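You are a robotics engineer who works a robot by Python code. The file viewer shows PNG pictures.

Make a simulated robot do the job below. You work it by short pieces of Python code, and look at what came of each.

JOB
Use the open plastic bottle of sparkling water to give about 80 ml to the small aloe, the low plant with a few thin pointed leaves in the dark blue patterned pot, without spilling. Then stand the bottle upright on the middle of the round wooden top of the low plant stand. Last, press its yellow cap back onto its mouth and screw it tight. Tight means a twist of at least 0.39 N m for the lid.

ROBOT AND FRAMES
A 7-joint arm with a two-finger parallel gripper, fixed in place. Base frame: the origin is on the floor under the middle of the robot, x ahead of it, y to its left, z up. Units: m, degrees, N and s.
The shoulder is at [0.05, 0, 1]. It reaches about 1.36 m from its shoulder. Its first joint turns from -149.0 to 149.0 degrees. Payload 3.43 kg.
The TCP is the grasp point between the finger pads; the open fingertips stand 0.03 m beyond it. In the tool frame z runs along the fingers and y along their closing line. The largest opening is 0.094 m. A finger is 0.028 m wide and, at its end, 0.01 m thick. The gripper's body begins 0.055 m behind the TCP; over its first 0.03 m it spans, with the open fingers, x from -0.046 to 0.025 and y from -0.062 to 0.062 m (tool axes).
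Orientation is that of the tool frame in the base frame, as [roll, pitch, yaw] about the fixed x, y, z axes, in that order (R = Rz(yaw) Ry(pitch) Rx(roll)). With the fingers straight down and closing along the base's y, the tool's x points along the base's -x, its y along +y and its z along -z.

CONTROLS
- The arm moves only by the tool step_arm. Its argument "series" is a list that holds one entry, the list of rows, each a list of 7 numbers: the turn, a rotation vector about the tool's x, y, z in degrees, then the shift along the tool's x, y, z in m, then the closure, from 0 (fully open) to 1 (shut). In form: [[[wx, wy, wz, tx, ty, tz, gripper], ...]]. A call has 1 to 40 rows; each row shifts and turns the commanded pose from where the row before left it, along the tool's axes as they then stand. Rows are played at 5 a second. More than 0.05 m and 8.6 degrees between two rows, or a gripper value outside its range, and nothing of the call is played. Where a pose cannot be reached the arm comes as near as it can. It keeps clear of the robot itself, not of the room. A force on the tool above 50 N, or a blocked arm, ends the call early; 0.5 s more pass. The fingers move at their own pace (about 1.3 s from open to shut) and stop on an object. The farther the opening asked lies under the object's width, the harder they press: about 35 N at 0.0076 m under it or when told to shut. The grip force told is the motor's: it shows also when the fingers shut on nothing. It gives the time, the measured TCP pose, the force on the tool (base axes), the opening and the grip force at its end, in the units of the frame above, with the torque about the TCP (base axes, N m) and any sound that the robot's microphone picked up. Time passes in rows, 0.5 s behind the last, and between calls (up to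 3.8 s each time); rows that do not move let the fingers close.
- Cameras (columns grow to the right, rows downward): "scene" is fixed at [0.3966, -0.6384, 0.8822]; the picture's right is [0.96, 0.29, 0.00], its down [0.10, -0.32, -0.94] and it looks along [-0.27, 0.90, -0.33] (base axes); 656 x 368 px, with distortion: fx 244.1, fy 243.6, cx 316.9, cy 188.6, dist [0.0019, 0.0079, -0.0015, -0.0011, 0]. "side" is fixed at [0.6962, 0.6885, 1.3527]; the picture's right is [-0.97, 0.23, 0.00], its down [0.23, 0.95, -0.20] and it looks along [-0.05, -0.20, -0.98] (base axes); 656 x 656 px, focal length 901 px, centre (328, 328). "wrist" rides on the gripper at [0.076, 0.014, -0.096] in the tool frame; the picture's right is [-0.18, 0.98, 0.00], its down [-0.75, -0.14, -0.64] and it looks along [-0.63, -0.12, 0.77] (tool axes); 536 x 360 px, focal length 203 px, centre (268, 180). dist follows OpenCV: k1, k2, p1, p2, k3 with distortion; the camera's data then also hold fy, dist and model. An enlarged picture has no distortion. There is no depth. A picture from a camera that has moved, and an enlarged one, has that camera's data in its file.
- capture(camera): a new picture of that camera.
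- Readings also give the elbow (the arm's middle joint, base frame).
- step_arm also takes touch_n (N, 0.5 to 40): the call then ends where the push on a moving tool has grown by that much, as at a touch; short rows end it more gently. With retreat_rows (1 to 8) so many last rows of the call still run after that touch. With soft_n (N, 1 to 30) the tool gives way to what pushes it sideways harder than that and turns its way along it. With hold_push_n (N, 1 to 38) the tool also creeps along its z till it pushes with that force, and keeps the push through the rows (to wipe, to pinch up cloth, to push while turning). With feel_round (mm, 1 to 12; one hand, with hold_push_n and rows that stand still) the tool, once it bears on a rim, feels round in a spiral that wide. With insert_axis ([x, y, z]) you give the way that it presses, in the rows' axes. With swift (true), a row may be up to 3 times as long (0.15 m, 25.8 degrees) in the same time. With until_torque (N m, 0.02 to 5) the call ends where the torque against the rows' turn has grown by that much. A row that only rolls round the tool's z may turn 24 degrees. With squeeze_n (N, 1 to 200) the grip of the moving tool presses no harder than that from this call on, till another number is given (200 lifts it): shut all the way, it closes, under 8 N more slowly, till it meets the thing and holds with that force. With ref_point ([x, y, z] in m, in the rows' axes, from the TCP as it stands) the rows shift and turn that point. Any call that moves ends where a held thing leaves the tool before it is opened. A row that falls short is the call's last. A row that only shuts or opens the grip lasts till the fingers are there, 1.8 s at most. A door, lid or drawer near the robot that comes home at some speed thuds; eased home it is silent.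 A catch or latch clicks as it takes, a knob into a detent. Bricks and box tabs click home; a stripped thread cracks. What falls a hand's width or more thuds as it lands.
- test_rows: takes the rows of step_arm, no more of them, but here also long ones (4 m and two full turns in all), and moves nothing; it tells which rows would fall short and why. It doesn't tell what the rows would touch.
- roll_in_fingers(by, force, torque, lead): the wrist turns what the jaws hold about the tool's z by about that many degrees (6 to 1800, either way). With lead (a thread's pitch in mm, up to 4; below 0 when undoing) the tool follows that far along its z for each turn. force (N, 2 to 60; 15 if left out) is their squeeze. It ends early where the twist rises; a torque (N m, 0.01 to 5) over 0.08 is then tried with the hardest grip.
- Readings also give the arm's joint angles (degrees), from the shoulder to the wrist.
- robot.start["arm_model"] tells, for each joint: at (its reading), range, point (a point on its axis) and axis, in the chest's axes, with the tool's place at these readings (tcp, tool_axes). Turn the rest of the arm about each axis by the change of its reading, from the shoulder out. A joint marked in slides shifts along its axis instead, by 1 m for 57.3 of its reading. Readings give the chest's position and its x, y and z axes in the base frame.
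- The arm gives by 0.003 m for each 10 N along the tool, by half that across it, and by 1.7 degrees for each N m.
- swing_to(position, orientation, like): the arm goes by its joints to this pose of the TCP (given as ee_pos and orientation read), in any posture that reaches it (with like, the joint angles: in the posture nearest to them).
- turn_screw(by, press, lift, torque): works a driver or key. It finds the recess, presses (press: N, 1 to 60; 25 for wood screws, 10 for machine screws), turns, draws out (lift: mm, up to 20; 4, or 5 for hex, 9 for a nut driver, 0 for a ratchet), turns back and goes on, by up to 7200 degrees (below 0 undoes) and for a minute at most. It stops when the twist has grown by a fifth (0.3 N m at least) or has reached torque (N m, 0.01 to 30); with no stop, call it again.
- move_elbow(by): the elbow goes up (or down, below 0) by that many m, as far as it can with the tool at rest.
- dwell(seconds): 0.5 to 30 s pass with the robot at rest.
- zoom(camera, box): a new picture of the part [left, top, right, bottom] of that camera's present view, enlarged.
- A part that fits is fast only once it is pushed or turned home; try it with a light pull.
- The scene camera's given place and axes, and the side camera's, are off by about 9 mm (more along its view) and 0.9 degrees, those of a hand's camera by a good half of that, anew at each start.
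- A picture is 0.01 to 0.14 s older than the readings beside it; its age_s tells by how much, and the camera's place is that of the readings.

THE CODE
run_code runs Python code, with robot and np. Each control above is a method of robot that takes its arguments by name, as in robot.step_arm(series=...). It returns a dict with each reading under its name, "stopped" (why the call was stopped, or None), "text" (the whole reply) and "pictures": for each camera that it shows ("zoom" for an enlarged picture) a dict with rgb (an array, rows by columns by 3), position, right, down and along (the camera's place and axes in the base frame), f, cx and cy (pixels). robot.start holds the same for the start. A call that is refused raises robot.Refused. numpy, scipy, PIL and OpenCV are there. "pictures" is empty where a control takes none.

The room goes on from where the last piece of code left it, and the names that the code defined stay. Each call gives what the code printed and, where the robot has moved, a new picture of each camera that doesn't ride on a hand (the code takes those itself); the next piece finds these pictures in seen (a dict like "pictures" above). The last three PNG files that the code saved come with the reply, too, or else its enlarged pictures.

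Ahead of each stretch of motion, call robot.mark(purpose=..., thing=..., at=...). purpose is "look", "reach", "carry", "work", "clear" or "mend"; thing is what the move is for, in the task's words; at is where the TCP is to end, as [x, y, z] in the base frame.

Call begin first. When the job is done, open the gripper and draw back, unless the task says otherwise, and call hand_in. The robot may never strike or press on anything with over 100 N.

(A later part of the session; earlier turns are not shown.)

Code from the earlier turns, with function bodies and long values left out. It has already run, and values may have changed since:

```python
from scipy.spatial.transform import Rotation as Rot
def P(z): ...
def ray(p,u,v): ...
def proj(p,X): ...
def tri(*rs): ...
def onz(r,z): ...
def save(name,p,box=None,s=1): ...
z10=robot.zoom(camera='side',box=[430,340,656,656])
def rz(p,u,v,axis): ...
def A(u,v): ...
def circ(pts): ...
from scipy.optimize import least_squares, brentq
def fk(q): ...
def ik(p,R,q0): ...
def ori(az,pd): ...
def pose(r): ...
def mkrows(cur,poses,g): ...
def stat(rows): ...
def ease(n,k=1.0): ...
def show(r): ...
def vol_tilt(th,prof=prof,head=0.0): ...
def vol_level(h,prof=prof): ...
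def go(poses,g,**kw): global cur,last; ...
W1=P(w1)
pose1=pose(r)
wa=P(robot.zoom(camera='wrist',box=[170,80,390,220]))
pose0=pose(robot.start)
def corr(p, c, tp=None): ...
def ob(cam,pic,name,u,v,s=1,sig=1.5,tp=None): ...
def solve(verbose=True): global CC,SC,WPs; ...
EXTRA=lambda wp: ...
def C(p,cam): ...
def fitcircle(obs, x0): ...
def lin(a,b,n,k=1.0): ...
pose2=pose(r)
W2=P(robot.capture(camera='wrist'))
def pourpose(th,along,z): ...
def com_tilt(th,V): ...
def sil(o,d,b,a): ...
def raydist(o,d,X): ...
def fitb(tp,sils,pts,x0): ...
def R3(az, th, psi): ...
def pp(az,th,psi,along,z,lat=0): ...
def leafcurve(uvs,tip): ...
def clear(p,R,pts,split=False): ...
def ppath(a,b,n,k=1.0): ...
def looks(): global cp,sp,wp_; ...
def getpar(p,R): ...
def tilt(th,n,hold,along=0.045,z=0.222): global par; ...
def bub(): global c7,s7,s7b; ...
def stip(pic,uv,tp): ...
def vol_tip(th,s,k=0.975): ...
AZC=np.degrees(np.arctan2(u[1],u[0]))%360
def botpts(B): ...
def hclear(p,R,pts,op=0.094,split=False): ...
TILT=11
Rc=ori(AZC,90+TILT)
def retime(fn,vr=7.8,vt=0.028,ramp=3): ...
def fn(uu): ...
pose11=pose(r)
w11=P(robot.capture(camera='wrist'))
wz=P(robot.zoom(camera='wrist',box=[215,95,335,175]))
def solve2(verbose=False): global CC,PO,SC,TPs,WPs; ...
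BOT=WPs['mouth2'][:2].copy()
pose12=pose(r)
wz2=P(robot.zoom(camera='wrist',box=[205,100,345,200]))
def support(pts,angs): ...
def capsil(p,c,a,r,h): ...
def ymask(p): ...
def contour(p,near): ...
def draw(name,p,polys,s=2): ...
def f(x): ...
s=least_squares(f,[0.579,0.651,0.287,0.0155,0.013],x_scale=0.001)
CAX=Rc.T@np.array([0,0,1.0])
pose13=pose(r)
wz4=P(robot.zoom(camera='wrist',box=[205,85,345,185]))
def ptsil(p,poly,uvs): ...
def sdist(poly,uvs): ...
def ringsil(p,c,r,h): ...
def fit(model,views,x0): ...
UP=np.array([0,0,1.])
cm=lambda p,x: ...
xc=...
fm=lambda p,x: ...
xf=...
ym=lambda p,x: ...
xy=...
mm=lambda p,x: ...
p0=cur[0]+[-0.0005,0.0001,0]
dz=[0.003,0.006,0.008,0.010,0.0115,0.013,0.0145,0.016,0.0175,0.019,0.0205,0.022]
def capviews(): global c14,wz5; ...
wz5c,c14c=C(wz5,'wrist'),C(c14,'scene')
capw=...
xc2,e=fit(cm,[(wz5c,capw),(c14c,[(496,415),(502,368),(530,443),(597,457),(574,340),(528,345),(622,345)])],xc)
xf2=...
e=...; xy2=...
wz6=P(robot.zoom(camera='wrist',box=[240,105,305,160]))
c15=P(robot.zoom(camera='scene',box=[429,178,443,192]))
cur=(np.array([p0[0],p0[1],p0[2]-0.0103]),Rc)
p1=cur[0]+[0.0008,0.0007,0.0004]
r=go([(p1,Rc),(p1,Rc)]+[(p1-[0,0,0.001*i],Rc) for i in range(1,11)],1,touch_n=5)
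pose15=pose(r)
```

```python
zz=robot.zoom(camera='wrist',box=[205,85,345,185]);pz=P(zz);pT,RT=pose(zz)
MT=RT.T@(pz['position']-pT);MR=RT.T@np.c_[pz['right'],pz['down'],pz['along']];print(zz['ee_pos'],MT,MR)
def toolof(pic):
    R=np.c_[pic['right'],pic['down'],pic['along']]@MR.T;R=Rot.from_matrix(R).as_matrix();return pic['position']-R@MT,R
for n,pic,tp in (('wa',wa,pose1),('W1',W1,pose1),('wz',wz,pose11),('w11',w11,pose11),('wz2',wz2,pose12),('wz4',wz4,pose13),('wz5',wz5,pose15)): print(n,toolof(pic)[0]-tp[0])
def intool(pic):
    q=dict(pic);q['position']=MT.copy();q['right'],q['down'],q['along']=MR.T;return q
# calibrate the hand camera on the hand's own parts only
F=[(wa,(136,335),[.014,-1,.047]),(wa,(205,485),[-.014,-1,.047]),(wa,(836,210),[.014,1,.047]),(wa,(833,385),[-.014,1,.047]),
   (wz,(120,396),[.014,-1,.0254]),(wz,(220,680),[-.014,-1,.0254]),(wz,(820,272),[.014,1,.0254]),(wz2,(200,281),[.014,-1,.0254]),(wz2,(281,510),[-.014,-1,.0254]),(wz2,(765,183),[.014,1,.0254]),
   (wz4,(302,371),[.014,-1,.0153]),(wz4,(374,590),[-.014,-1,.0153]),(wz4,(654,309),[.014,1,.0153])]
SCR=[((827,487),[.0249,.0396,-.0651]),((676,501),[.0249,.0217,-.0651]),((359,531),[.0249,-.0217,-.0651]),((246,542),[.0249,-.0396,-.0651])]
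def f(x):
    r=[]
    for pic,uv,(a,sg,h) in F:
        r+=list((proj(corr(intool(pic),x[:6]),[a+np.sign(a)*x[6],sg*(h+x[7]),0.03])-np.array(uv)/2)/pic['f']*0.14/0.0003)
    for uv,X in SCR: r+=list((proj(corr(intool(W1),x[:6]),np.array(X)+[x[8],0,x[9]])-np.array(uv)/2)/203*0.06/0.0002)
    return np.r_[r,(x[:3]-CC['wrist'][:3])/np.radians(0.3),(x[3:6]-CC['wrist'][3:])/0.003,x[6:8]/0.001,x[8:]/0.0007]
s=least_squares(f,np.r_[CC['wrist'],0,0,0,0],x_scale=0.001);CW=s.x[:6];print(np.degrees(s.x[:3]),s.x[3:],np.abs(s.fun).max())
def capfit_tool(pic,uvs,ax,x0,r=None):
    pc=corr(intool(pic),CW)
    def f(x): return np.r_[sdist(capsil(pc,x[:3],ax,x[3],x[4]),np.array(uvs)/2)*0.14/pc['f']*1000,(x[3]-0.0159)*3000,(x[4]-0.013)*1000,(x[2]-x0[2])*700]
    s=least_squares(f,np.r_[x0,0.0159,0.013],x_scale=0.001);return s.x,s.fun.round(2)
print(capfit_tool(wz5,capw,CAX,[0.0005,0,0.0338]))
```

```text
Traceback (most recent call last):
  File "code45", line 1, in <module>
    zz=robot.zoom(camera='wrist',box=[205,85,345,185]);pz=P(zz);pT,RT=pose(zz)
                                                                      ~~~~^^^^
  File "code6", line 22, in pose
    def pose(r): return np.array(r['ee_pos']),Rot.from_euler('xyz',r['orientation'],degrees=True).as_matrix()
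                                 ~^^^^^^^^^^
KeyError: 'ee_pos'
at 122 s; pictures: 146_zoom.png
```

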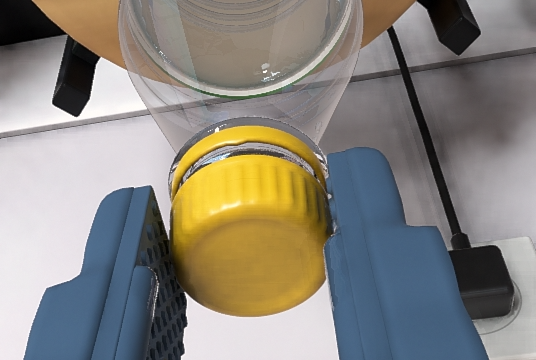

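```python
pz=robot.start['pictures']['wrist'];pT,RT=pose(robot.start)
MT=RT.T@(pz['position']-pT);MR=RT.T@np.c_[pz['right'],pz['down'],pz['along']];print(MT,MR)
Ms=[tp[1].T@np.c_[pic['right'],pic['down'],pic['along']] for pic,tp in ((pz,pose0),(wa,pose1),(W2,pose2),(wz,pose11),(wz2,pose12),(wz4,pose13),(wz5,pose15))]
MR=Rot.from_matrix(Ms).mean().as_matrix();print(MR)
def toolof(pic):
    R=np.c_[pic['right'],pic['down'],pic['along']]@MR.T;R=Rot.from_matrix(R).as_matrix();return pic['position']-R@MT,R
for n,pic,tp in (('wa',wa,pose1),('W1',W1,pose1),('wz',wz,pose11),('w11',w11,pose11),('wz2',wz2,pose12),('wz4',wz4,pose13),('wz5',wz5,pose15)): print(n,toolof(pic)[0]-tp[0],tp[1].T@(pic['position']-tp[0]))
def intool(pic):
    q=dict(pic);q['position']=MT.copy();q['right'],q['down'],q['along']=MR.T;return q
F=[(wa,(136,335),[.014,-1,.047]),(wa,(205,485),[-.014,-1,.047]),(wa,(836,210),[.014,1,.047]),(wa,(833,385),[-.014,1,.047]),
   (wz,(120,396),[.014,-1,.0254]),(wz,(220,680),[-.014,-1,.0254]),(wz,(820,272),[.014,1,.0254]),(wz2,(200,281),[.014,-1,.0254]),(wz2,(281,510),[-.014,-1,.0254]),(wz2,(765,183),[.014,1,.0254]),
   (wz4,(302,371),[.014,-1,.0153]),(wz4,(374,590),[-.014,-1,.0153]),(wz4,(654,309),[.014,1,.0153])]
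SCR=[((827,487),[.0249,.0396,-.0651]),((676,501),[.0249,.0217,-.0651]),((359,531),[.0249,-.0217,-.0651]),((246,542),[.0249,-.0396,-.0651])]
def f(x):
    r=[]
    for pic,uv,(a,sg,h) in F:
        r+=list((proj(corr(intool(pic),x[:6]),[a+np.sign(a)*x[6],sg*(h+x[7]),0.03])-np.array(uv)/2)/pic['f']*0.14/0.0003)
    for uv,X in SCR: r+=list((proj(corr(intool(W1),x[:6]),np.array(X)+[x[8],0,x[9]])-np.array(uv)/2)/203*0.06/0.0002)
    return np.r_[r,(x[:3]-CC['wrist'][:3])/np.radians(0.3),(x[3:6]-CC['wrist'][3:])/0.003,x[6:8]/0.001,x[8:]/0.0007]
s=least_squares(f,np.r_[CC['wrist'],0,0,0,0],x_scale=0.001);CW=s.x[:6];print(np.degrees(s.x[:3]),s.x[3:],np.abs(s.fun).max())
def capfit_tool(pic,uvs,ax,x0,r=None):
    pc=corr(intool(pic),CW)
    def f(x): return np.r_[sdist(capsil(pc,x[:3],ax,x[3],x[4]),np.array(uvs)/2)*0.14/pc['f']*1000,(x[3]-0.0159)*3000,(x[4]-0.013)*1000,(x[2]-x0[2])*700]
    s=least_squares(f,np.r_[x0,0.0159,0.013],x_scale=0.001);return s.x,s.fun.round(2)
print(capfit_tool(wz5,capw,CAX,[0.0005,0,0.0338]))
```

```text
[ 0.0772  0.0151 -0.0949] [[-0.1831 -0.7538 -0.631 ]
 [ 0.9831 -0.1403 -0.1177]
 [ 0.0003 -0.6419  0.7668]]
[[-0.1835 -0.7534 -0.6314]
 [ 0.983  -0.1403 -0.1183]
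 [ 0.0005 -0.6424  0.7664]]
wa [-0.002   0.     -0.0009] [ 0.0761  0.0136 -0.0953]
W1 [-0.002   0.     -0.0009] [ 0.0761  0.0136 -0.0953]
wz [-0.0009  0.0002  0.0011] [ 0.0775  0.0158 -0.0961]
w11 [-0.0009  0.0002  0.0011] [ 0.0775  0.0158 -0.0961]
wz2 [-0.0006  0.0001  0.0001] [ 0.0775  0.0156 -0.0951]
wz4 [0.0001 0.0003 0.0013] [ 0.0767  0.0152 -0.0961]
wz5 [ 0.0011 -0.0003  0.001 ] [ 0.0765  0.0139 -0.0958]
[-0.1035 -0.5342  0.1833] [-0.0011  0.001   0.0042 -0.0005  0.001  -0.0002  0.0008] 3.678867879382467
(array([ 0.0005, -0.0002,  0.0342,  0.0158,  0.0126]), array([-0.07, -0.2 ,  0.06, -0.1 , -0.07, -0.12, -0.14, -0.04,  0.03,
       -0.21, -0.37, -0.06, -0.01, -0.37, -0.37,  0.25]))
at 122 s; pictures: none, as the robot has not moved
```

```python
z10c=C(P(z10),'side')
rail=[onz(ray(z10c,*q),0.54) for q in ((656,235),(432,656))];print(rail,'rear post',onz(ray(z10c,222,645),0.0))
dr=(rail[1]-rail[0])[:2];dr/=np.linalg.norm(dr);e=BOT-rail[0][:2];print('distance to shelf side',abs(e[0]*dr[1]-e[1]*dr[0]))
assert abs(e[0]*dr[1]-e[1]*dr[0])>0.16
CAPT=np.array([0.0005,0,0.034])
cur=(np.array([p1[0],p1[1],p1[2]-0.0062]),Rc)
piv=cur[0]+Rc@CAPT+[0.0004,0,0];print('pivot',piv)
def ramp(total,step,nr=2):
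    n=int(np.ceil(abs(total)/step+nr));k=np.arange(n)+0.5;v=np.minimum(1,np.minimum(k/nr,(n-k)/nr));return np.cumsum(v)/v.sum()*total
path=[(piv-Rc@CAPT,Rc)]*3
for a in ramp(153,7.5):
    R=ori(AZC-a,90+TILT);path.append((piv-R@CAPT,R))
print(ik(*path[-1],np.array([-50,72,12,12,0,-70,150])))
robot.mark(purpose='work',thing='screw the yellow cap onto the bottle',at=[float(v) for v in path[-1][0]])
r=go(path,1,hold_push_n=8,insert_axis=[float(v) for v in -CAX],until_torque=0.18);print(r['text'])
pose16=pose(r)
wz7=P(robot.zoom(camera='wrist',box=[205,85,345,185]));save('a.png',wz7,None,2)
c16=P(robot.zoom(camera='scene',box=[412,172,456,232]));save('b.png',c16,None,2.5)
c16b=P(robot.zoom(camera='scene',box=[429,178,443,192]));save('c.png',c16b,None,2)
```

```text
[array([0.3891, 0.7134, 0.54  ]), array([0.5336, 0.8569, 0.54  ])] rear post [0.5629 0.9264 0.    ]
distance to shelf side 0.17573995075028515
pivot [0.6263 0.7014 0.4948]
[-51.6389  73.8075  13.9748  13.9748  -4.1538 -84.0345 158.6442]
rows (26, np.float64(7.285714285714316), np.float64(0.0007620239606481084))
{'stopped': None, 'time_s': 127.6, 'ee_pos': [0.628, 0.7079, 0.5263], 'orientation': [-179.6, 11.1, 74.1], 'force': [-2.4, 0.0, 8.5], 'ft_torque': [0.06, 0.3, 0.01], 'opening': 0.0306, 'grip_force': 20.2, 'joint angles': [-51.6, 73.7, 14.0, 14.0, -3.8, -84.1, 158.3]}
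err vs cmd [ 0.      0.0007 -0.002 ] [0.0124 0.4049 0.2244]
time_s: 127.6
ee_pos: [0.628, 0.7079, 0.5263]
orientation: [-179.6, 11.1, 74.1]
force: [-2.4, 0.0, 8.5]
ft_torque: [0.06, 0.3, 0.01]
opening: 0.0306
grip_force: 20.2
joint angles: [-51.6, 73.7, 14.0, 14.0, -3.8, -84.1, 158.3]
elbow: [0.5793, 0.6712, 0.7509]
joints allow a turn about the tool's z of: [10.0, -330.0]
chest position: [0.0001, 0.0002, 0.9989]
chest axes: [[1.0, 0.0, 0.0002], [0.0, 1.0, 0.0002], [-0.0002, -0.0002, 1.0]]
at 128 s; pictures: scene, side, a.png, b.png, c.png
```

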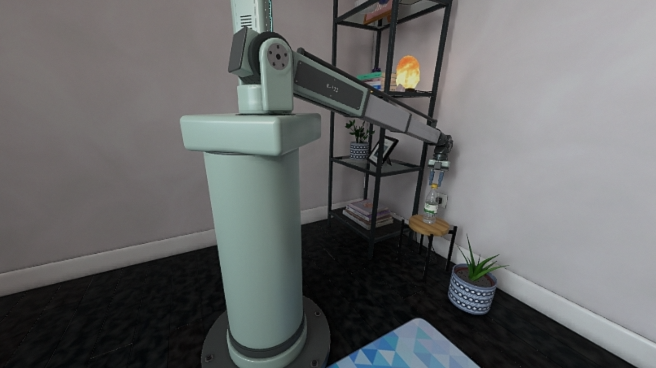

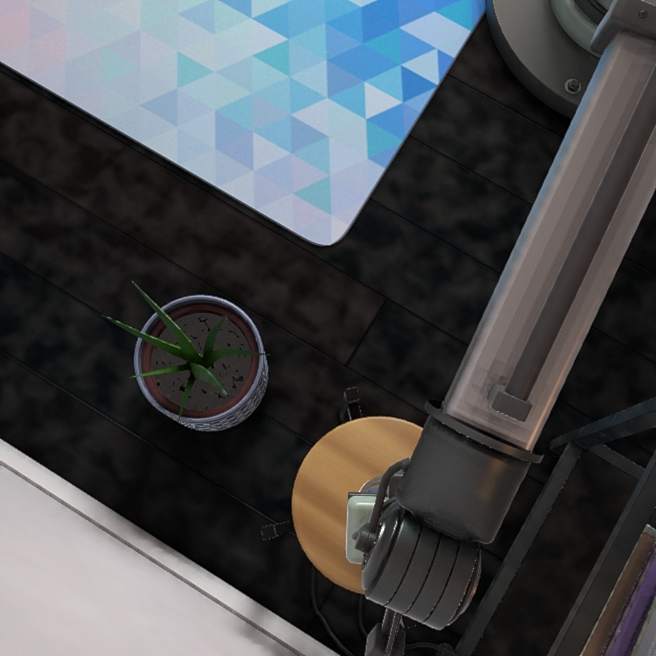

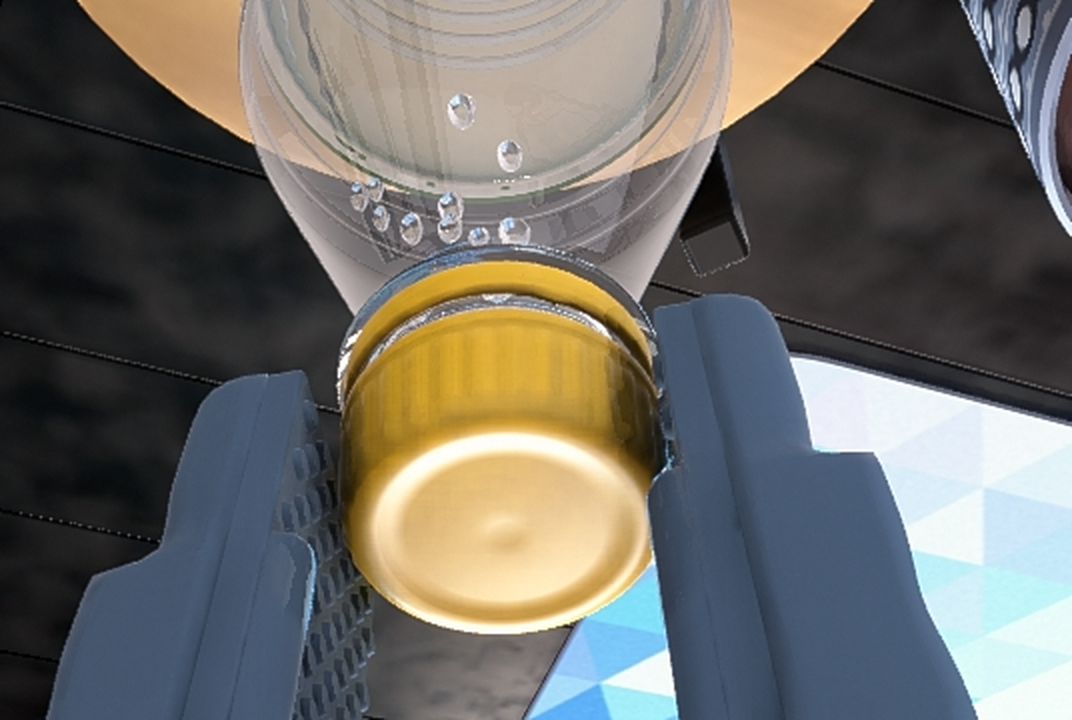

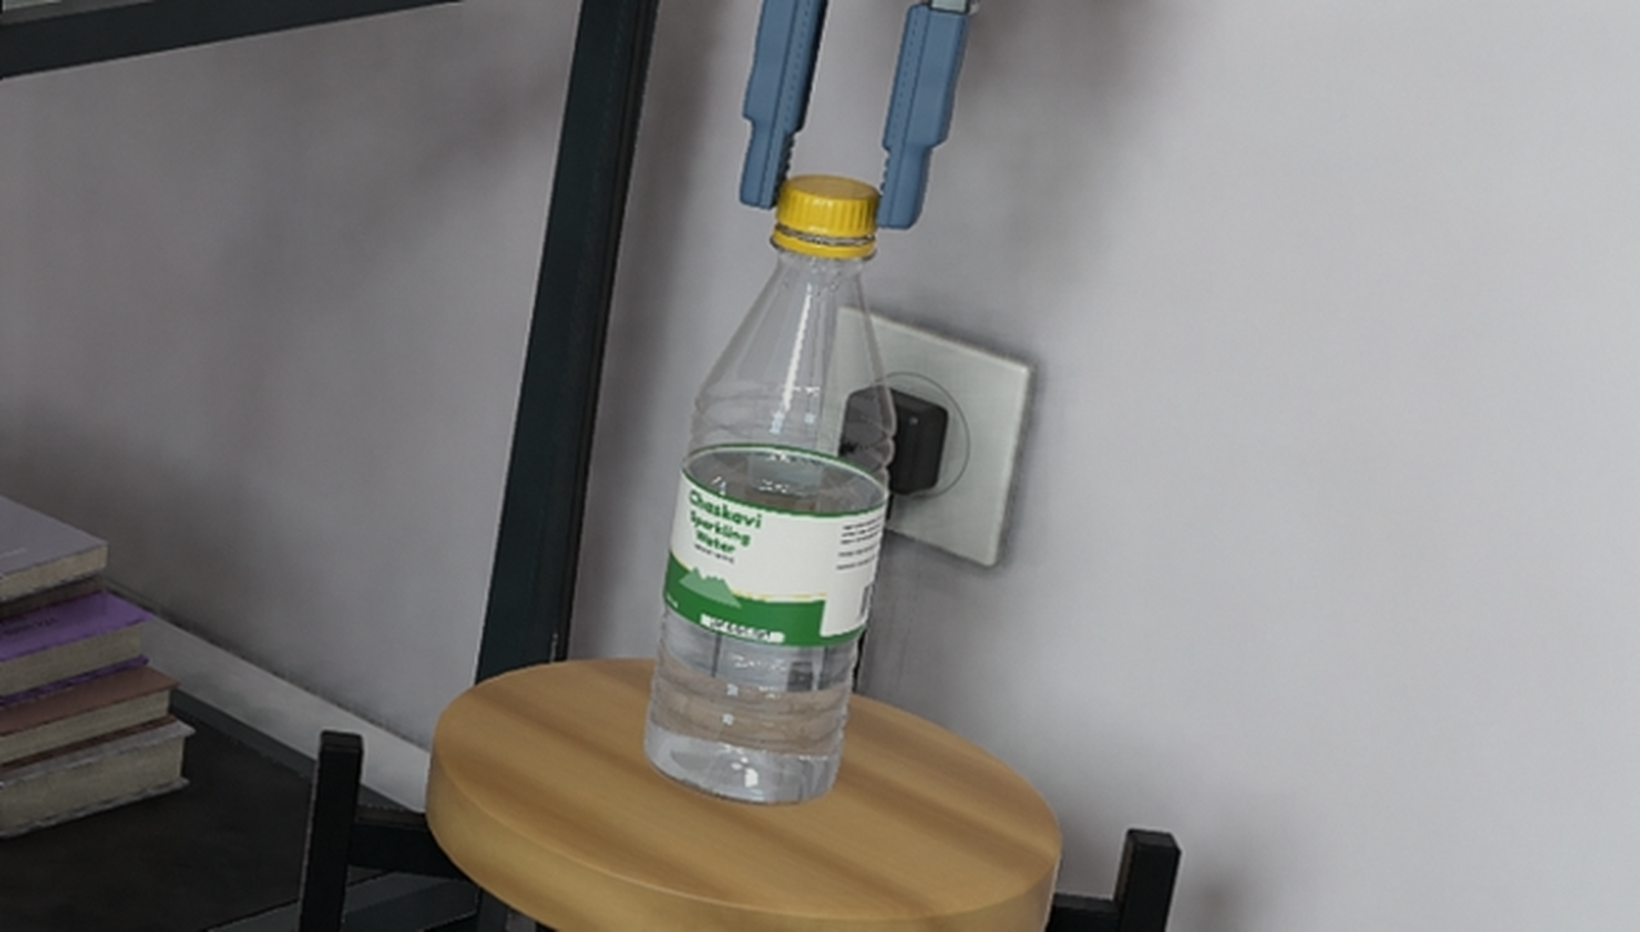

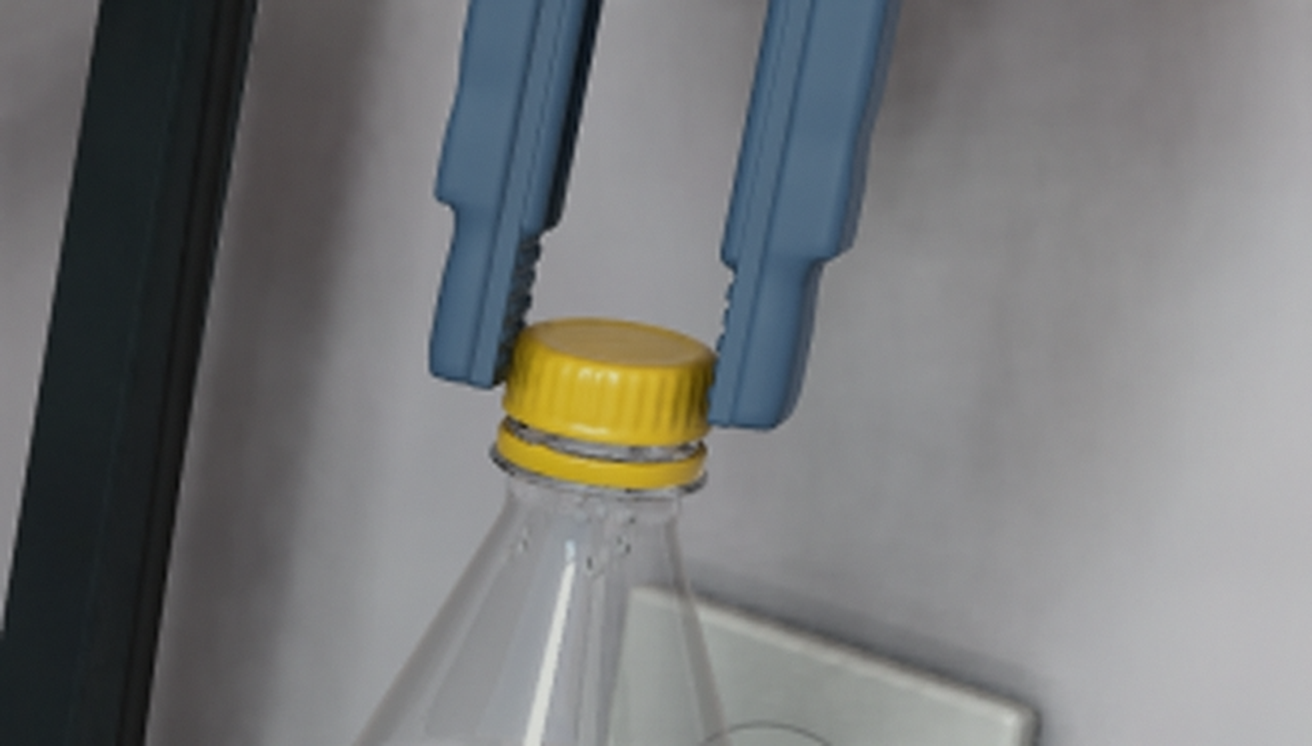

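```python
pm,Rm=pose16
cur=(np.array([cur[0][0],cur[0][1],pm[2]-0.0025]),cur[1]);Rl=cur[1]
up=(cur[0]+[0,0,0.0024],Rl);piv2=up[0]+Rl@CAPT+[-0.0005,0,0];print('cap bottom centre',piv2)
GO=1-0.046/0.094
az0=AZC-153
path=[up,up,up];gs=[1,1,GO]
for k,(a,tl) in enumerate(((2,9),(7,5.5),(14,2),(22,0))):
    R=ori(az0+a,90+tl);ct=CAPT+(np.array([0,0,0.032])-CAPT)*(1-tl/11);path.append((piv2-R@ct,R));gs.append(GO)
pv=path[-1][0]
for a in 22+ramp(300,22.5,1.5): path.append((pv,ori(az0+a,90)));gs.append(GO)
q=np.array(last['joint angles'])
for p,R in path: q=ik(p,R,q)
print(q)
rows=mkrows(cur,path,gs);print(np.array(rows).round(4))
robot.mark(purpose='work',thing='screw the yellow cap onto the bottle (new grip)',at=[float(v) for v in pv])
r=go(path,gs)
pose17=pose(r)
wz8=P(robot.zoom(camera='wrist',box=[205,100,345,200]));save('a.png',wz8,None,2)
c17=P(robot.zoom(camera='scene',box=[429,178,443,192]));save('b.png',c17,None,2)
```

```text
cap bottom centre [0.6258 0.7014 0.4927]
[ -50.6136   73.1223   12.8445   12.8445   -0.0042  -73.1285 -165.1823]
[[  0.       0.       0.      -0.0005   0.      -0.0024   1.    ]
 [  0.       0.       0.       0.       0.       0.       1.    ]
 [  0.       0.       0.       0.       0.       0.       0.5106]
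 [ -0.3473   1.9998  -1.9697  -0.0012  -0.0006   0.0004   0.5106]
 [ -0.6311   3.4978  -4.9608  -0.0019  -0.0003   0.0007   0.5106]
 [ -0.4579   3.4956  -6.9861  -0.0018  -0.0001   0.0007   0.5106]
 [ -0.1396   1.9967  -7.9992  -0.001   -0.       0.0004   0.5106]
 [  0.       0.      -7.3171   0.       0.       0.       0.5106]
 [  0.       0.     -21.9512   0.       0.       0.       0.5106]
 [  0.       0.     -21.9512   0.       0.       0.       0.5106]
 [  0.       0.     -21.9512   0.       0.       0.       0.5106]
 [  0.      -0.     -21.9512   0.       0.       0.       0.5106]
 [  0.       0.     -21.9512   0.       0.       0.       0.5106]
 [  0.       0.     -21.9512   0.       0.       0.       0.5106]
 [  0.       0.     -21.9512   0.       0.       0.       0.5106]
 [  0.       0.     -21.9512   0.       0.       0.       0.5106]
 [  0.       0.     -21.9512   0.       0.       0.       0.5106]
 [  0.       0.     -21.9512   0.       0.       0.       0.5106]
 [  0.       0.     -21.9512   0.       0.       0.       0.5106]
 [  0.       0.     -21.9512   0.       0.       0.       0.5106]
 [  0.       0.     -21.9512   0.       0.       0.       0.5106]
 [  0.      -0.      -7.3171   0.       0.       0.       0.5106]]
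rows (22, np.float64(21.95121951219517), np.float64(0.002399999999999958))
{'stopped': None, 'time_s': 132.8, 'ee_pos': [0.6247, 0.701, 0.5229], 'orientation': [180.0, -0.2, 36.1], 'force': [0.2, 0.2, 0.3], 'ft_torque': [0.01, 0.01, 0.0], 'opening': 0.0456, 'grip_force': 0.0, 'joint angles': [-50.7, 73.0, 12.8, 12.8, -0.1, -72.8, -165.4]}
err vs cmd [-0.0011 -0.0004 -0.0018] [ 0.1174 -0.1619  0.301 ]
at 133 s; pictures: scene, side, a.png, b.png
```

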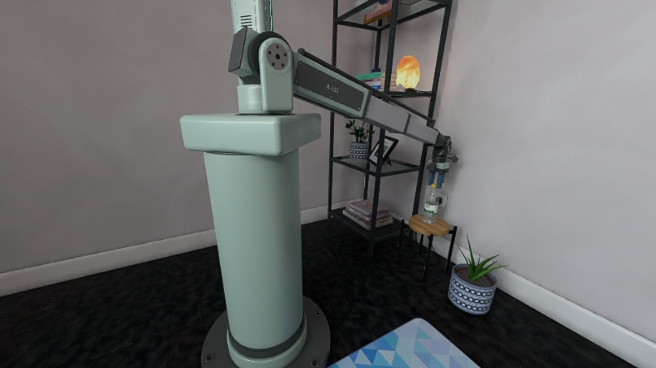

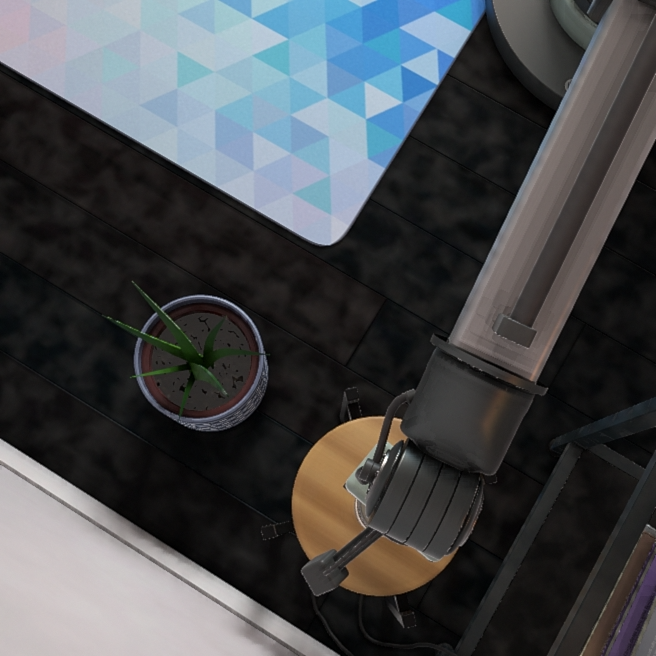

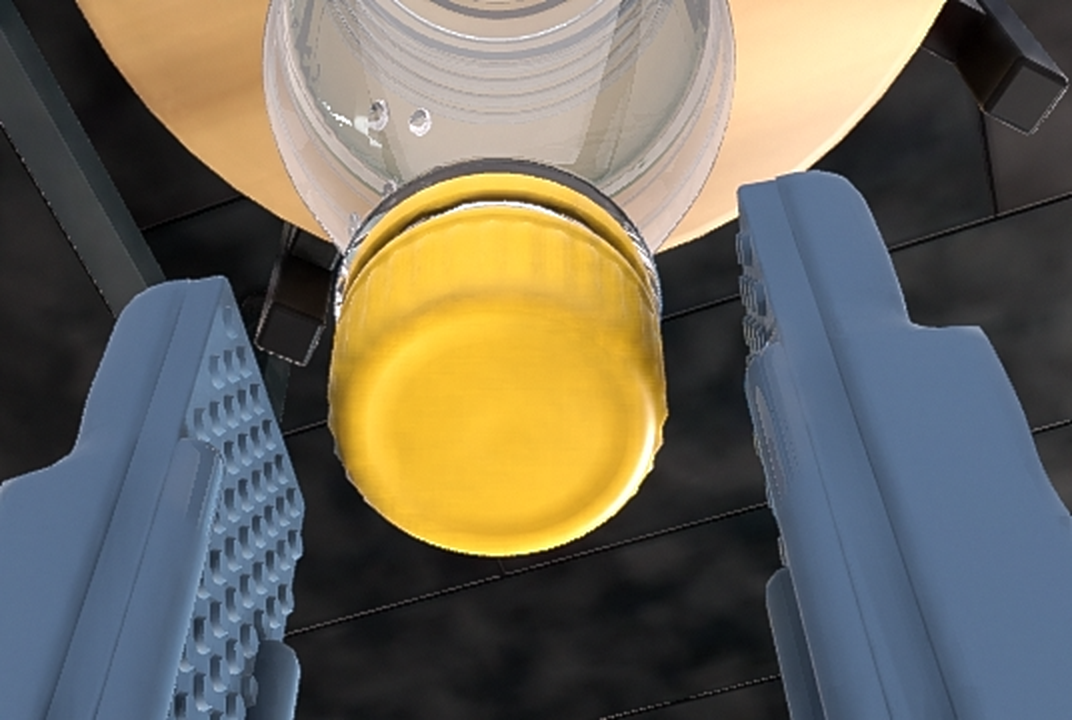

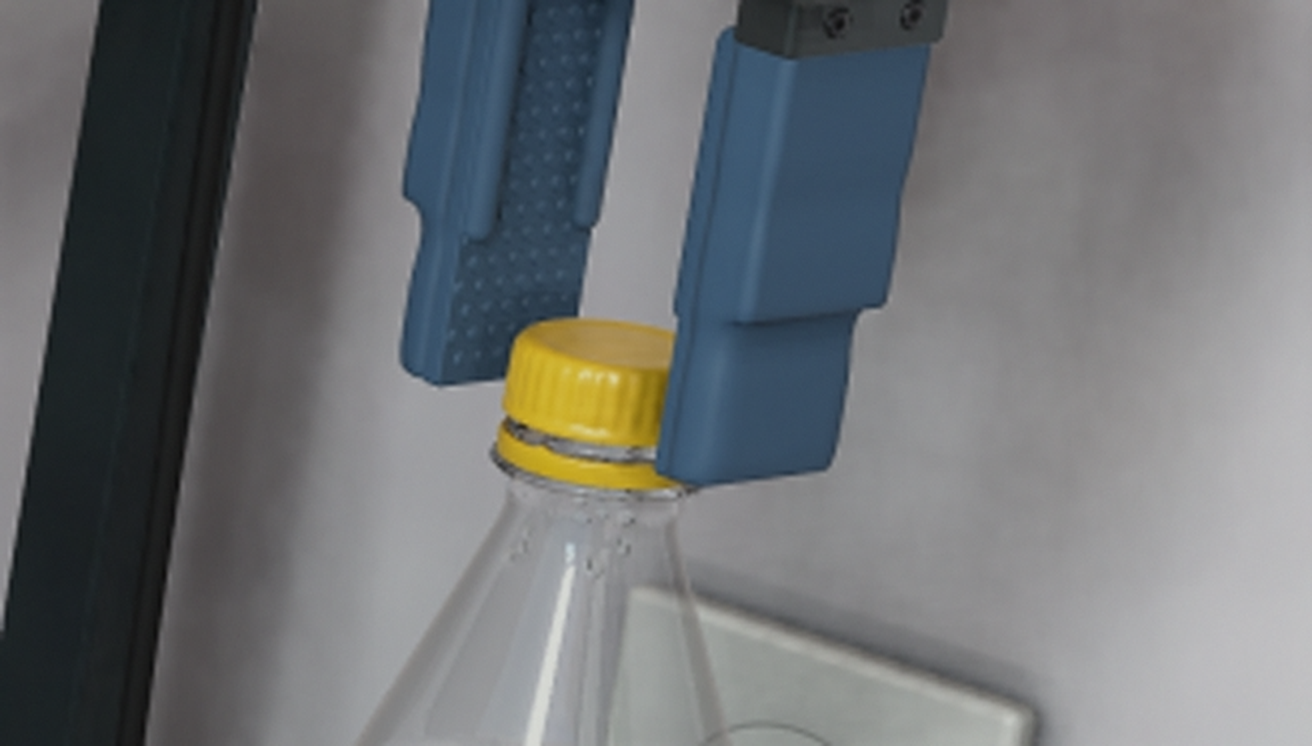

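```python
uv=[(329,400),(333,340),(360,272),(420,224),(500,207),(580,226),(635,275),(660,340),(666,410),(640,492),(580,540),(500,556),(420,540),(360,494)]
pc=corr(intool(wz8),CW);axv=np.array([0,0,-1.0])
c17c=C(c17,'scene');p,R=pose17
tips=[([-0.0137,-0.0238,0.03],(443,386)),([-0.0137,0.0238,0.03],(657,472)),([0.0135,0.033,0.03],(830,468))]
for X,q in tips: print(proj(c17c,p+R@X)*2,q)
def f(x):
    a=sdist(capsil(pc,x[:3],axv,x[3],x[4]),np.array(uv)/2)*0.14/pc['f']*1000
    b=sdist(capsil(c17c,p+x[5:8]+R@x[:3],UP,x[3],x[4]),np.array([(503,405),(511,350),(540,432),(612,446),(590,318),(540,323),(660,327)])/2)*1.5/c17c['f']*1000
    c=np.concatenate([(proj(c17c,p+x[5:8]+R@X)-np.array(q)/2)*1.5/c17c['f']*1000 for X,q in tips[:2]])
    return np.r_[a,b,c,(x[3]-0.0158)*3000,(x[4]-0.013)*1000,x[5:8]*100]
s=least_squares(f,[0,0,0.032,0.0158,0.013,0,0,0],x_scale=0.001);print(s.x,s.fun.round(2))
print(capfit_tool(wz8,uv,axv,[0,0,0.032]))
```

```text
[428.57   384.9057] (443, 386)
[645.9175 471.029 ] (657, 472)
[823.1555 469.9918] (830, 468)
[-0.0001 -0.0007  0.0304  0.0158  0.0129  0.0016 -0.0001  0.0003] [-0.44  0.06  0.    0.03  0.07  0.14 -0.02  0.07 -0.29  0.07  0.   -0.25
 -0.3  -0.38  0.29  0.4   0.05 -0.19  0.2   0.05  0.14 -0.71 -0.33  0.04
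 -0.31 -0.05 -0.06  0.16 -0.01  0.03]
(array([-0.0009, -0.0007,  0.032 ,  0.0159,  0.013 ]), array([-0.26,  0.21,  0.09,  0.03,  0.01,  0.06, -0.08,  0.04, -0.29,
        0.17,  0.18, -0.03, -0.04, -0.12, -0.03,  0.03,  0.01]))
at 133 s; pictures: none, as the robot has not moved
```

```python
p,R=cur
pc2=p+R@np.array([-0.0003,-0.0007,-0.001])
r=go([(pc2,R),(pc2,R)],[GO,1],squeeze_n=200)
azs=az0+322
path=[(pc2,R)]*2+[(pc2,ori(azs-a,90)) for a in ramp(325,13,2)]
robot.mark(purpose='work',thing='screw the yellow cap onto the bottle',at=[float(v) for v in pc2-[0,0,0.003]])
r=go(path,1,hold_push_n=16,until_torque=0.15);print(r['text'])
pose18=pose(r)
def bviews():
    global wz9,c18,c18b
    wz9=P(robot.zoom(camera='wrist',box=[205,100,345,200]));save('a.png',wz9,None,1.6)
    c18=P(robot.zoom(camera='scene',box=[412,172,456,232]));save('b.png',c18,None,2.5)
    c18b=P(robot.zoom(camera='scene',box=[429,178,443,192]));save('c.png',c18b,None,2)
bviews()
```

```text
rows (2, np.float64(0.0), np.float64(0.0012569805089976368))
{'stopped': None, 'time_s': 134.1, 'ee_pos': [0.6248, 0.7015, 0.5232], 'orientation': [-179.9, -0.4, 35.9], 'force': [0.4, 0.5, -0.1], 'ft_torque': [0.07, 0.04, -0.04], 'opening': 0.0303, 'grip_force': 35.0, 'joint angles': [-50.6, 73.1, 12.8, 12.8, 0.1, -72.8, -165.3]}
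err vs cmd [-0.0004 -0.0003 -0.0025] [ 0.3153 -0.2657  0.1014]
rows (29, np.float64(13.000000000000032), np.float64(0.0))
{'stopped': 'stopped in row 13: the torque grew by the amount asked; the commanded pose is now the measured one', 'time_s': 137.5, 'ee_pos': [0.624, 0.7026, 0.523], 'orientation': [179.9, -0.1, -85.9], 'force': [0.0, 0.1, 2.7], 'ft_torque': [0.03, 0.01, -0.06], 'opening': 0.0303, 'grip_force': 34.7, 'joint angles': [-50.7, 73.0, 12.9, 12.9, 0.0, -73.1, -43.4]}
err vs cmd [-0.0012  0.0008 -0.0027] [  -0.1568   -0.1201 -156.699 ]
time_s: 137.5
ee_pos: [0.624, 0.7026, 0.523]
orientation: [179.9, -0.1, -85.9]
force: [0.0, 0.1, 2.7]
ft_torque: [0.03, 0.01, -0.06]
opening: 0.0303
grip_force: 34.7
joint angles: [-50.7, 73.0, 12.9, 12.9, 0.0, -73.1, -43.4]
elbow: [0.5647, 0.6284, 0.7512]
joints allow a turn about the tool's z of: [210.0, -120.0]
chest position: [0.0003, 0.0004, 0.9989]
chest axes: [[1.0, 0.0, 0.0], [0.0, 1.0, 0.0], [0.0, 0.0, 1.0]]
stopped in row 13: the torque grew by the amount asked; the commanded pose is now the measured one
at 138 s; pictures: scene, side, a.png, b.png, c.png
```

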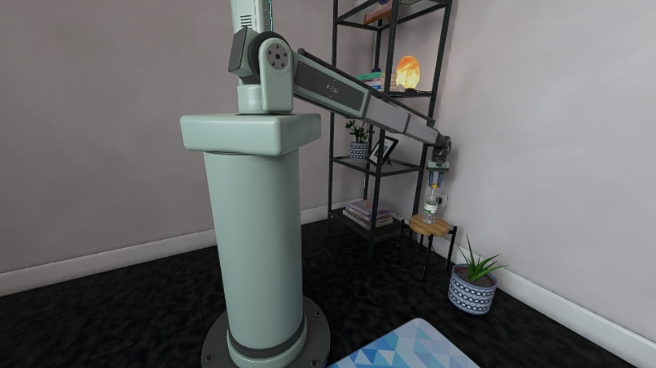

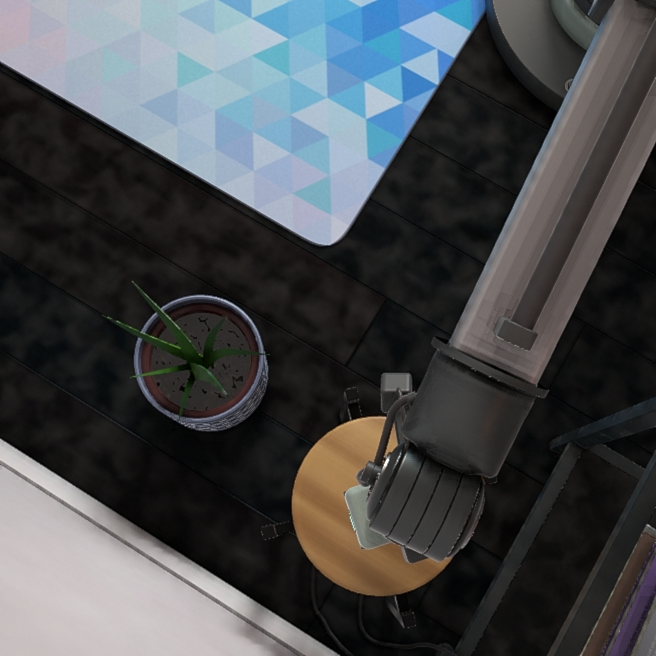

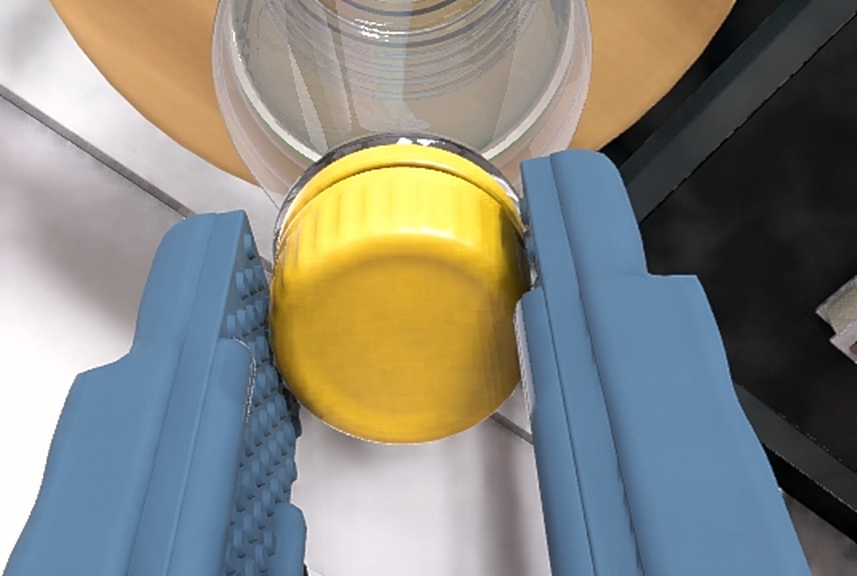

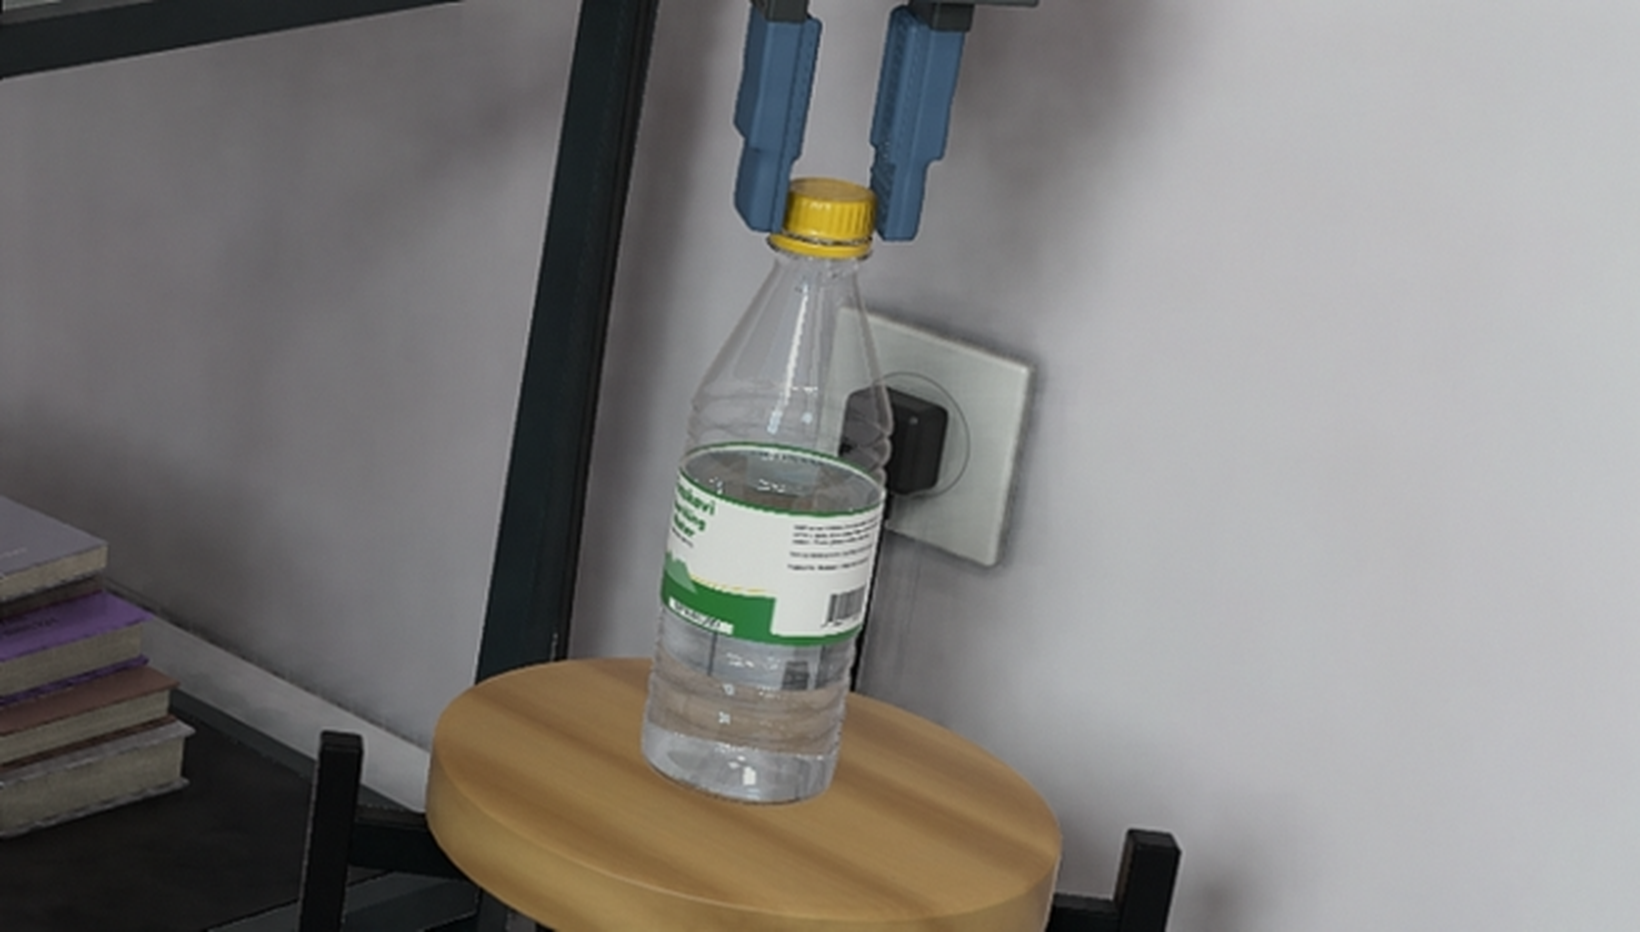

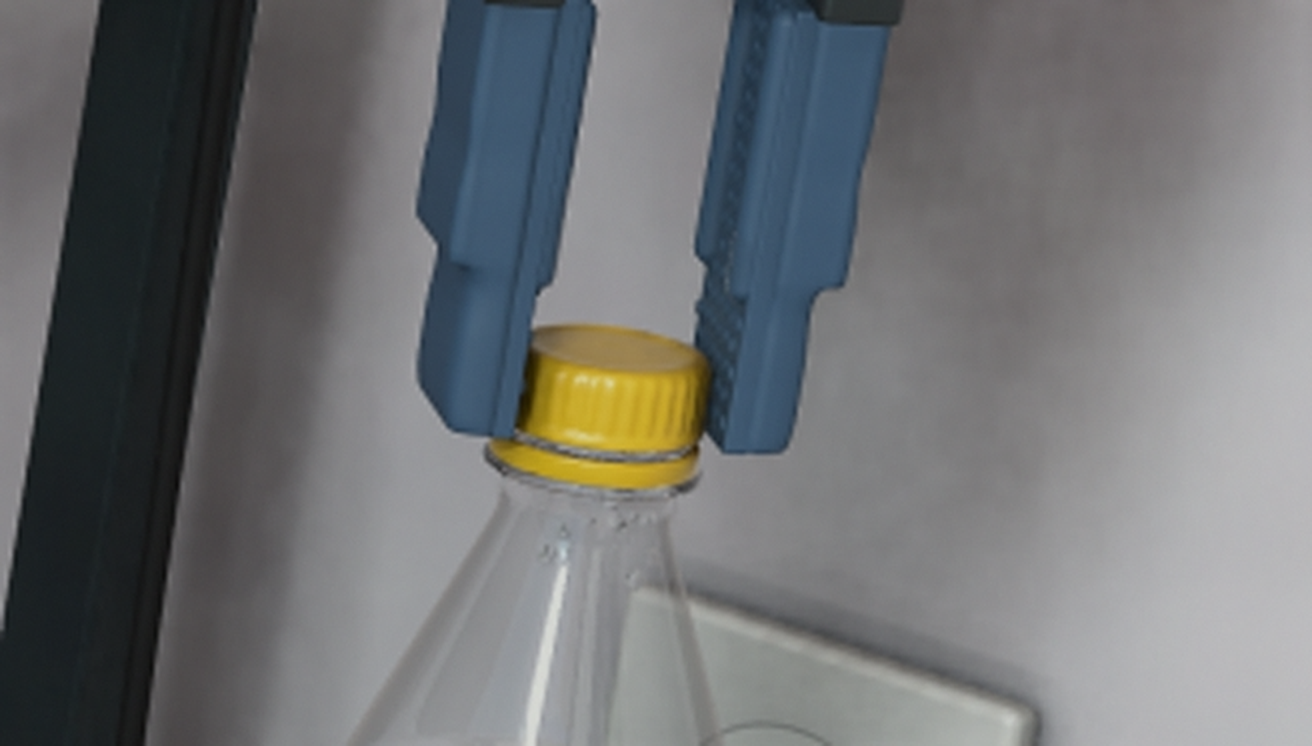

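```python
robot.mark(purpose='work',thing='screw the yellow cap tight',at=[0.625,0.702,0.522])
rows=[[0,0,0,0,0,0,1]]*6+[[0,0,2.5,0,0,0,1]]*18
r=robot.step_arm(series=[rows],hold_push_n=37,until_torque=0.48);last=r;print(r['text'])
pose19=pose(r)
bviews()
```

```text
time_s: 144.7
ee_pos: [0.6256, 0.7028, 0.5226]
orientation: [-179.9, 0.1, -129.9]
force: [0.3, -0.3, 36.5]
ft_torque: [-0.05, -0.08, 0.35]
opening: 0.0303
grip_force: 35.2
joint angles: [-50.8, 72.9, 12.9, 12.9, -0.1, -72.8, 0.7]
elbow: [0.5637, 0.6286, 0.7518]
joints allow a turn about the tool's z of: [170.0, -170.0]
chest position: [-0.0008, -0.0014, 1.0002]
chest axes: [[1.0, 0.0, 0.0008], [0.0, 1.0, 0.0008], [-0.0008, -0.0008, 1.0]]
at 145 s; pictures: scene, side, a.png, b.png, c.png
```

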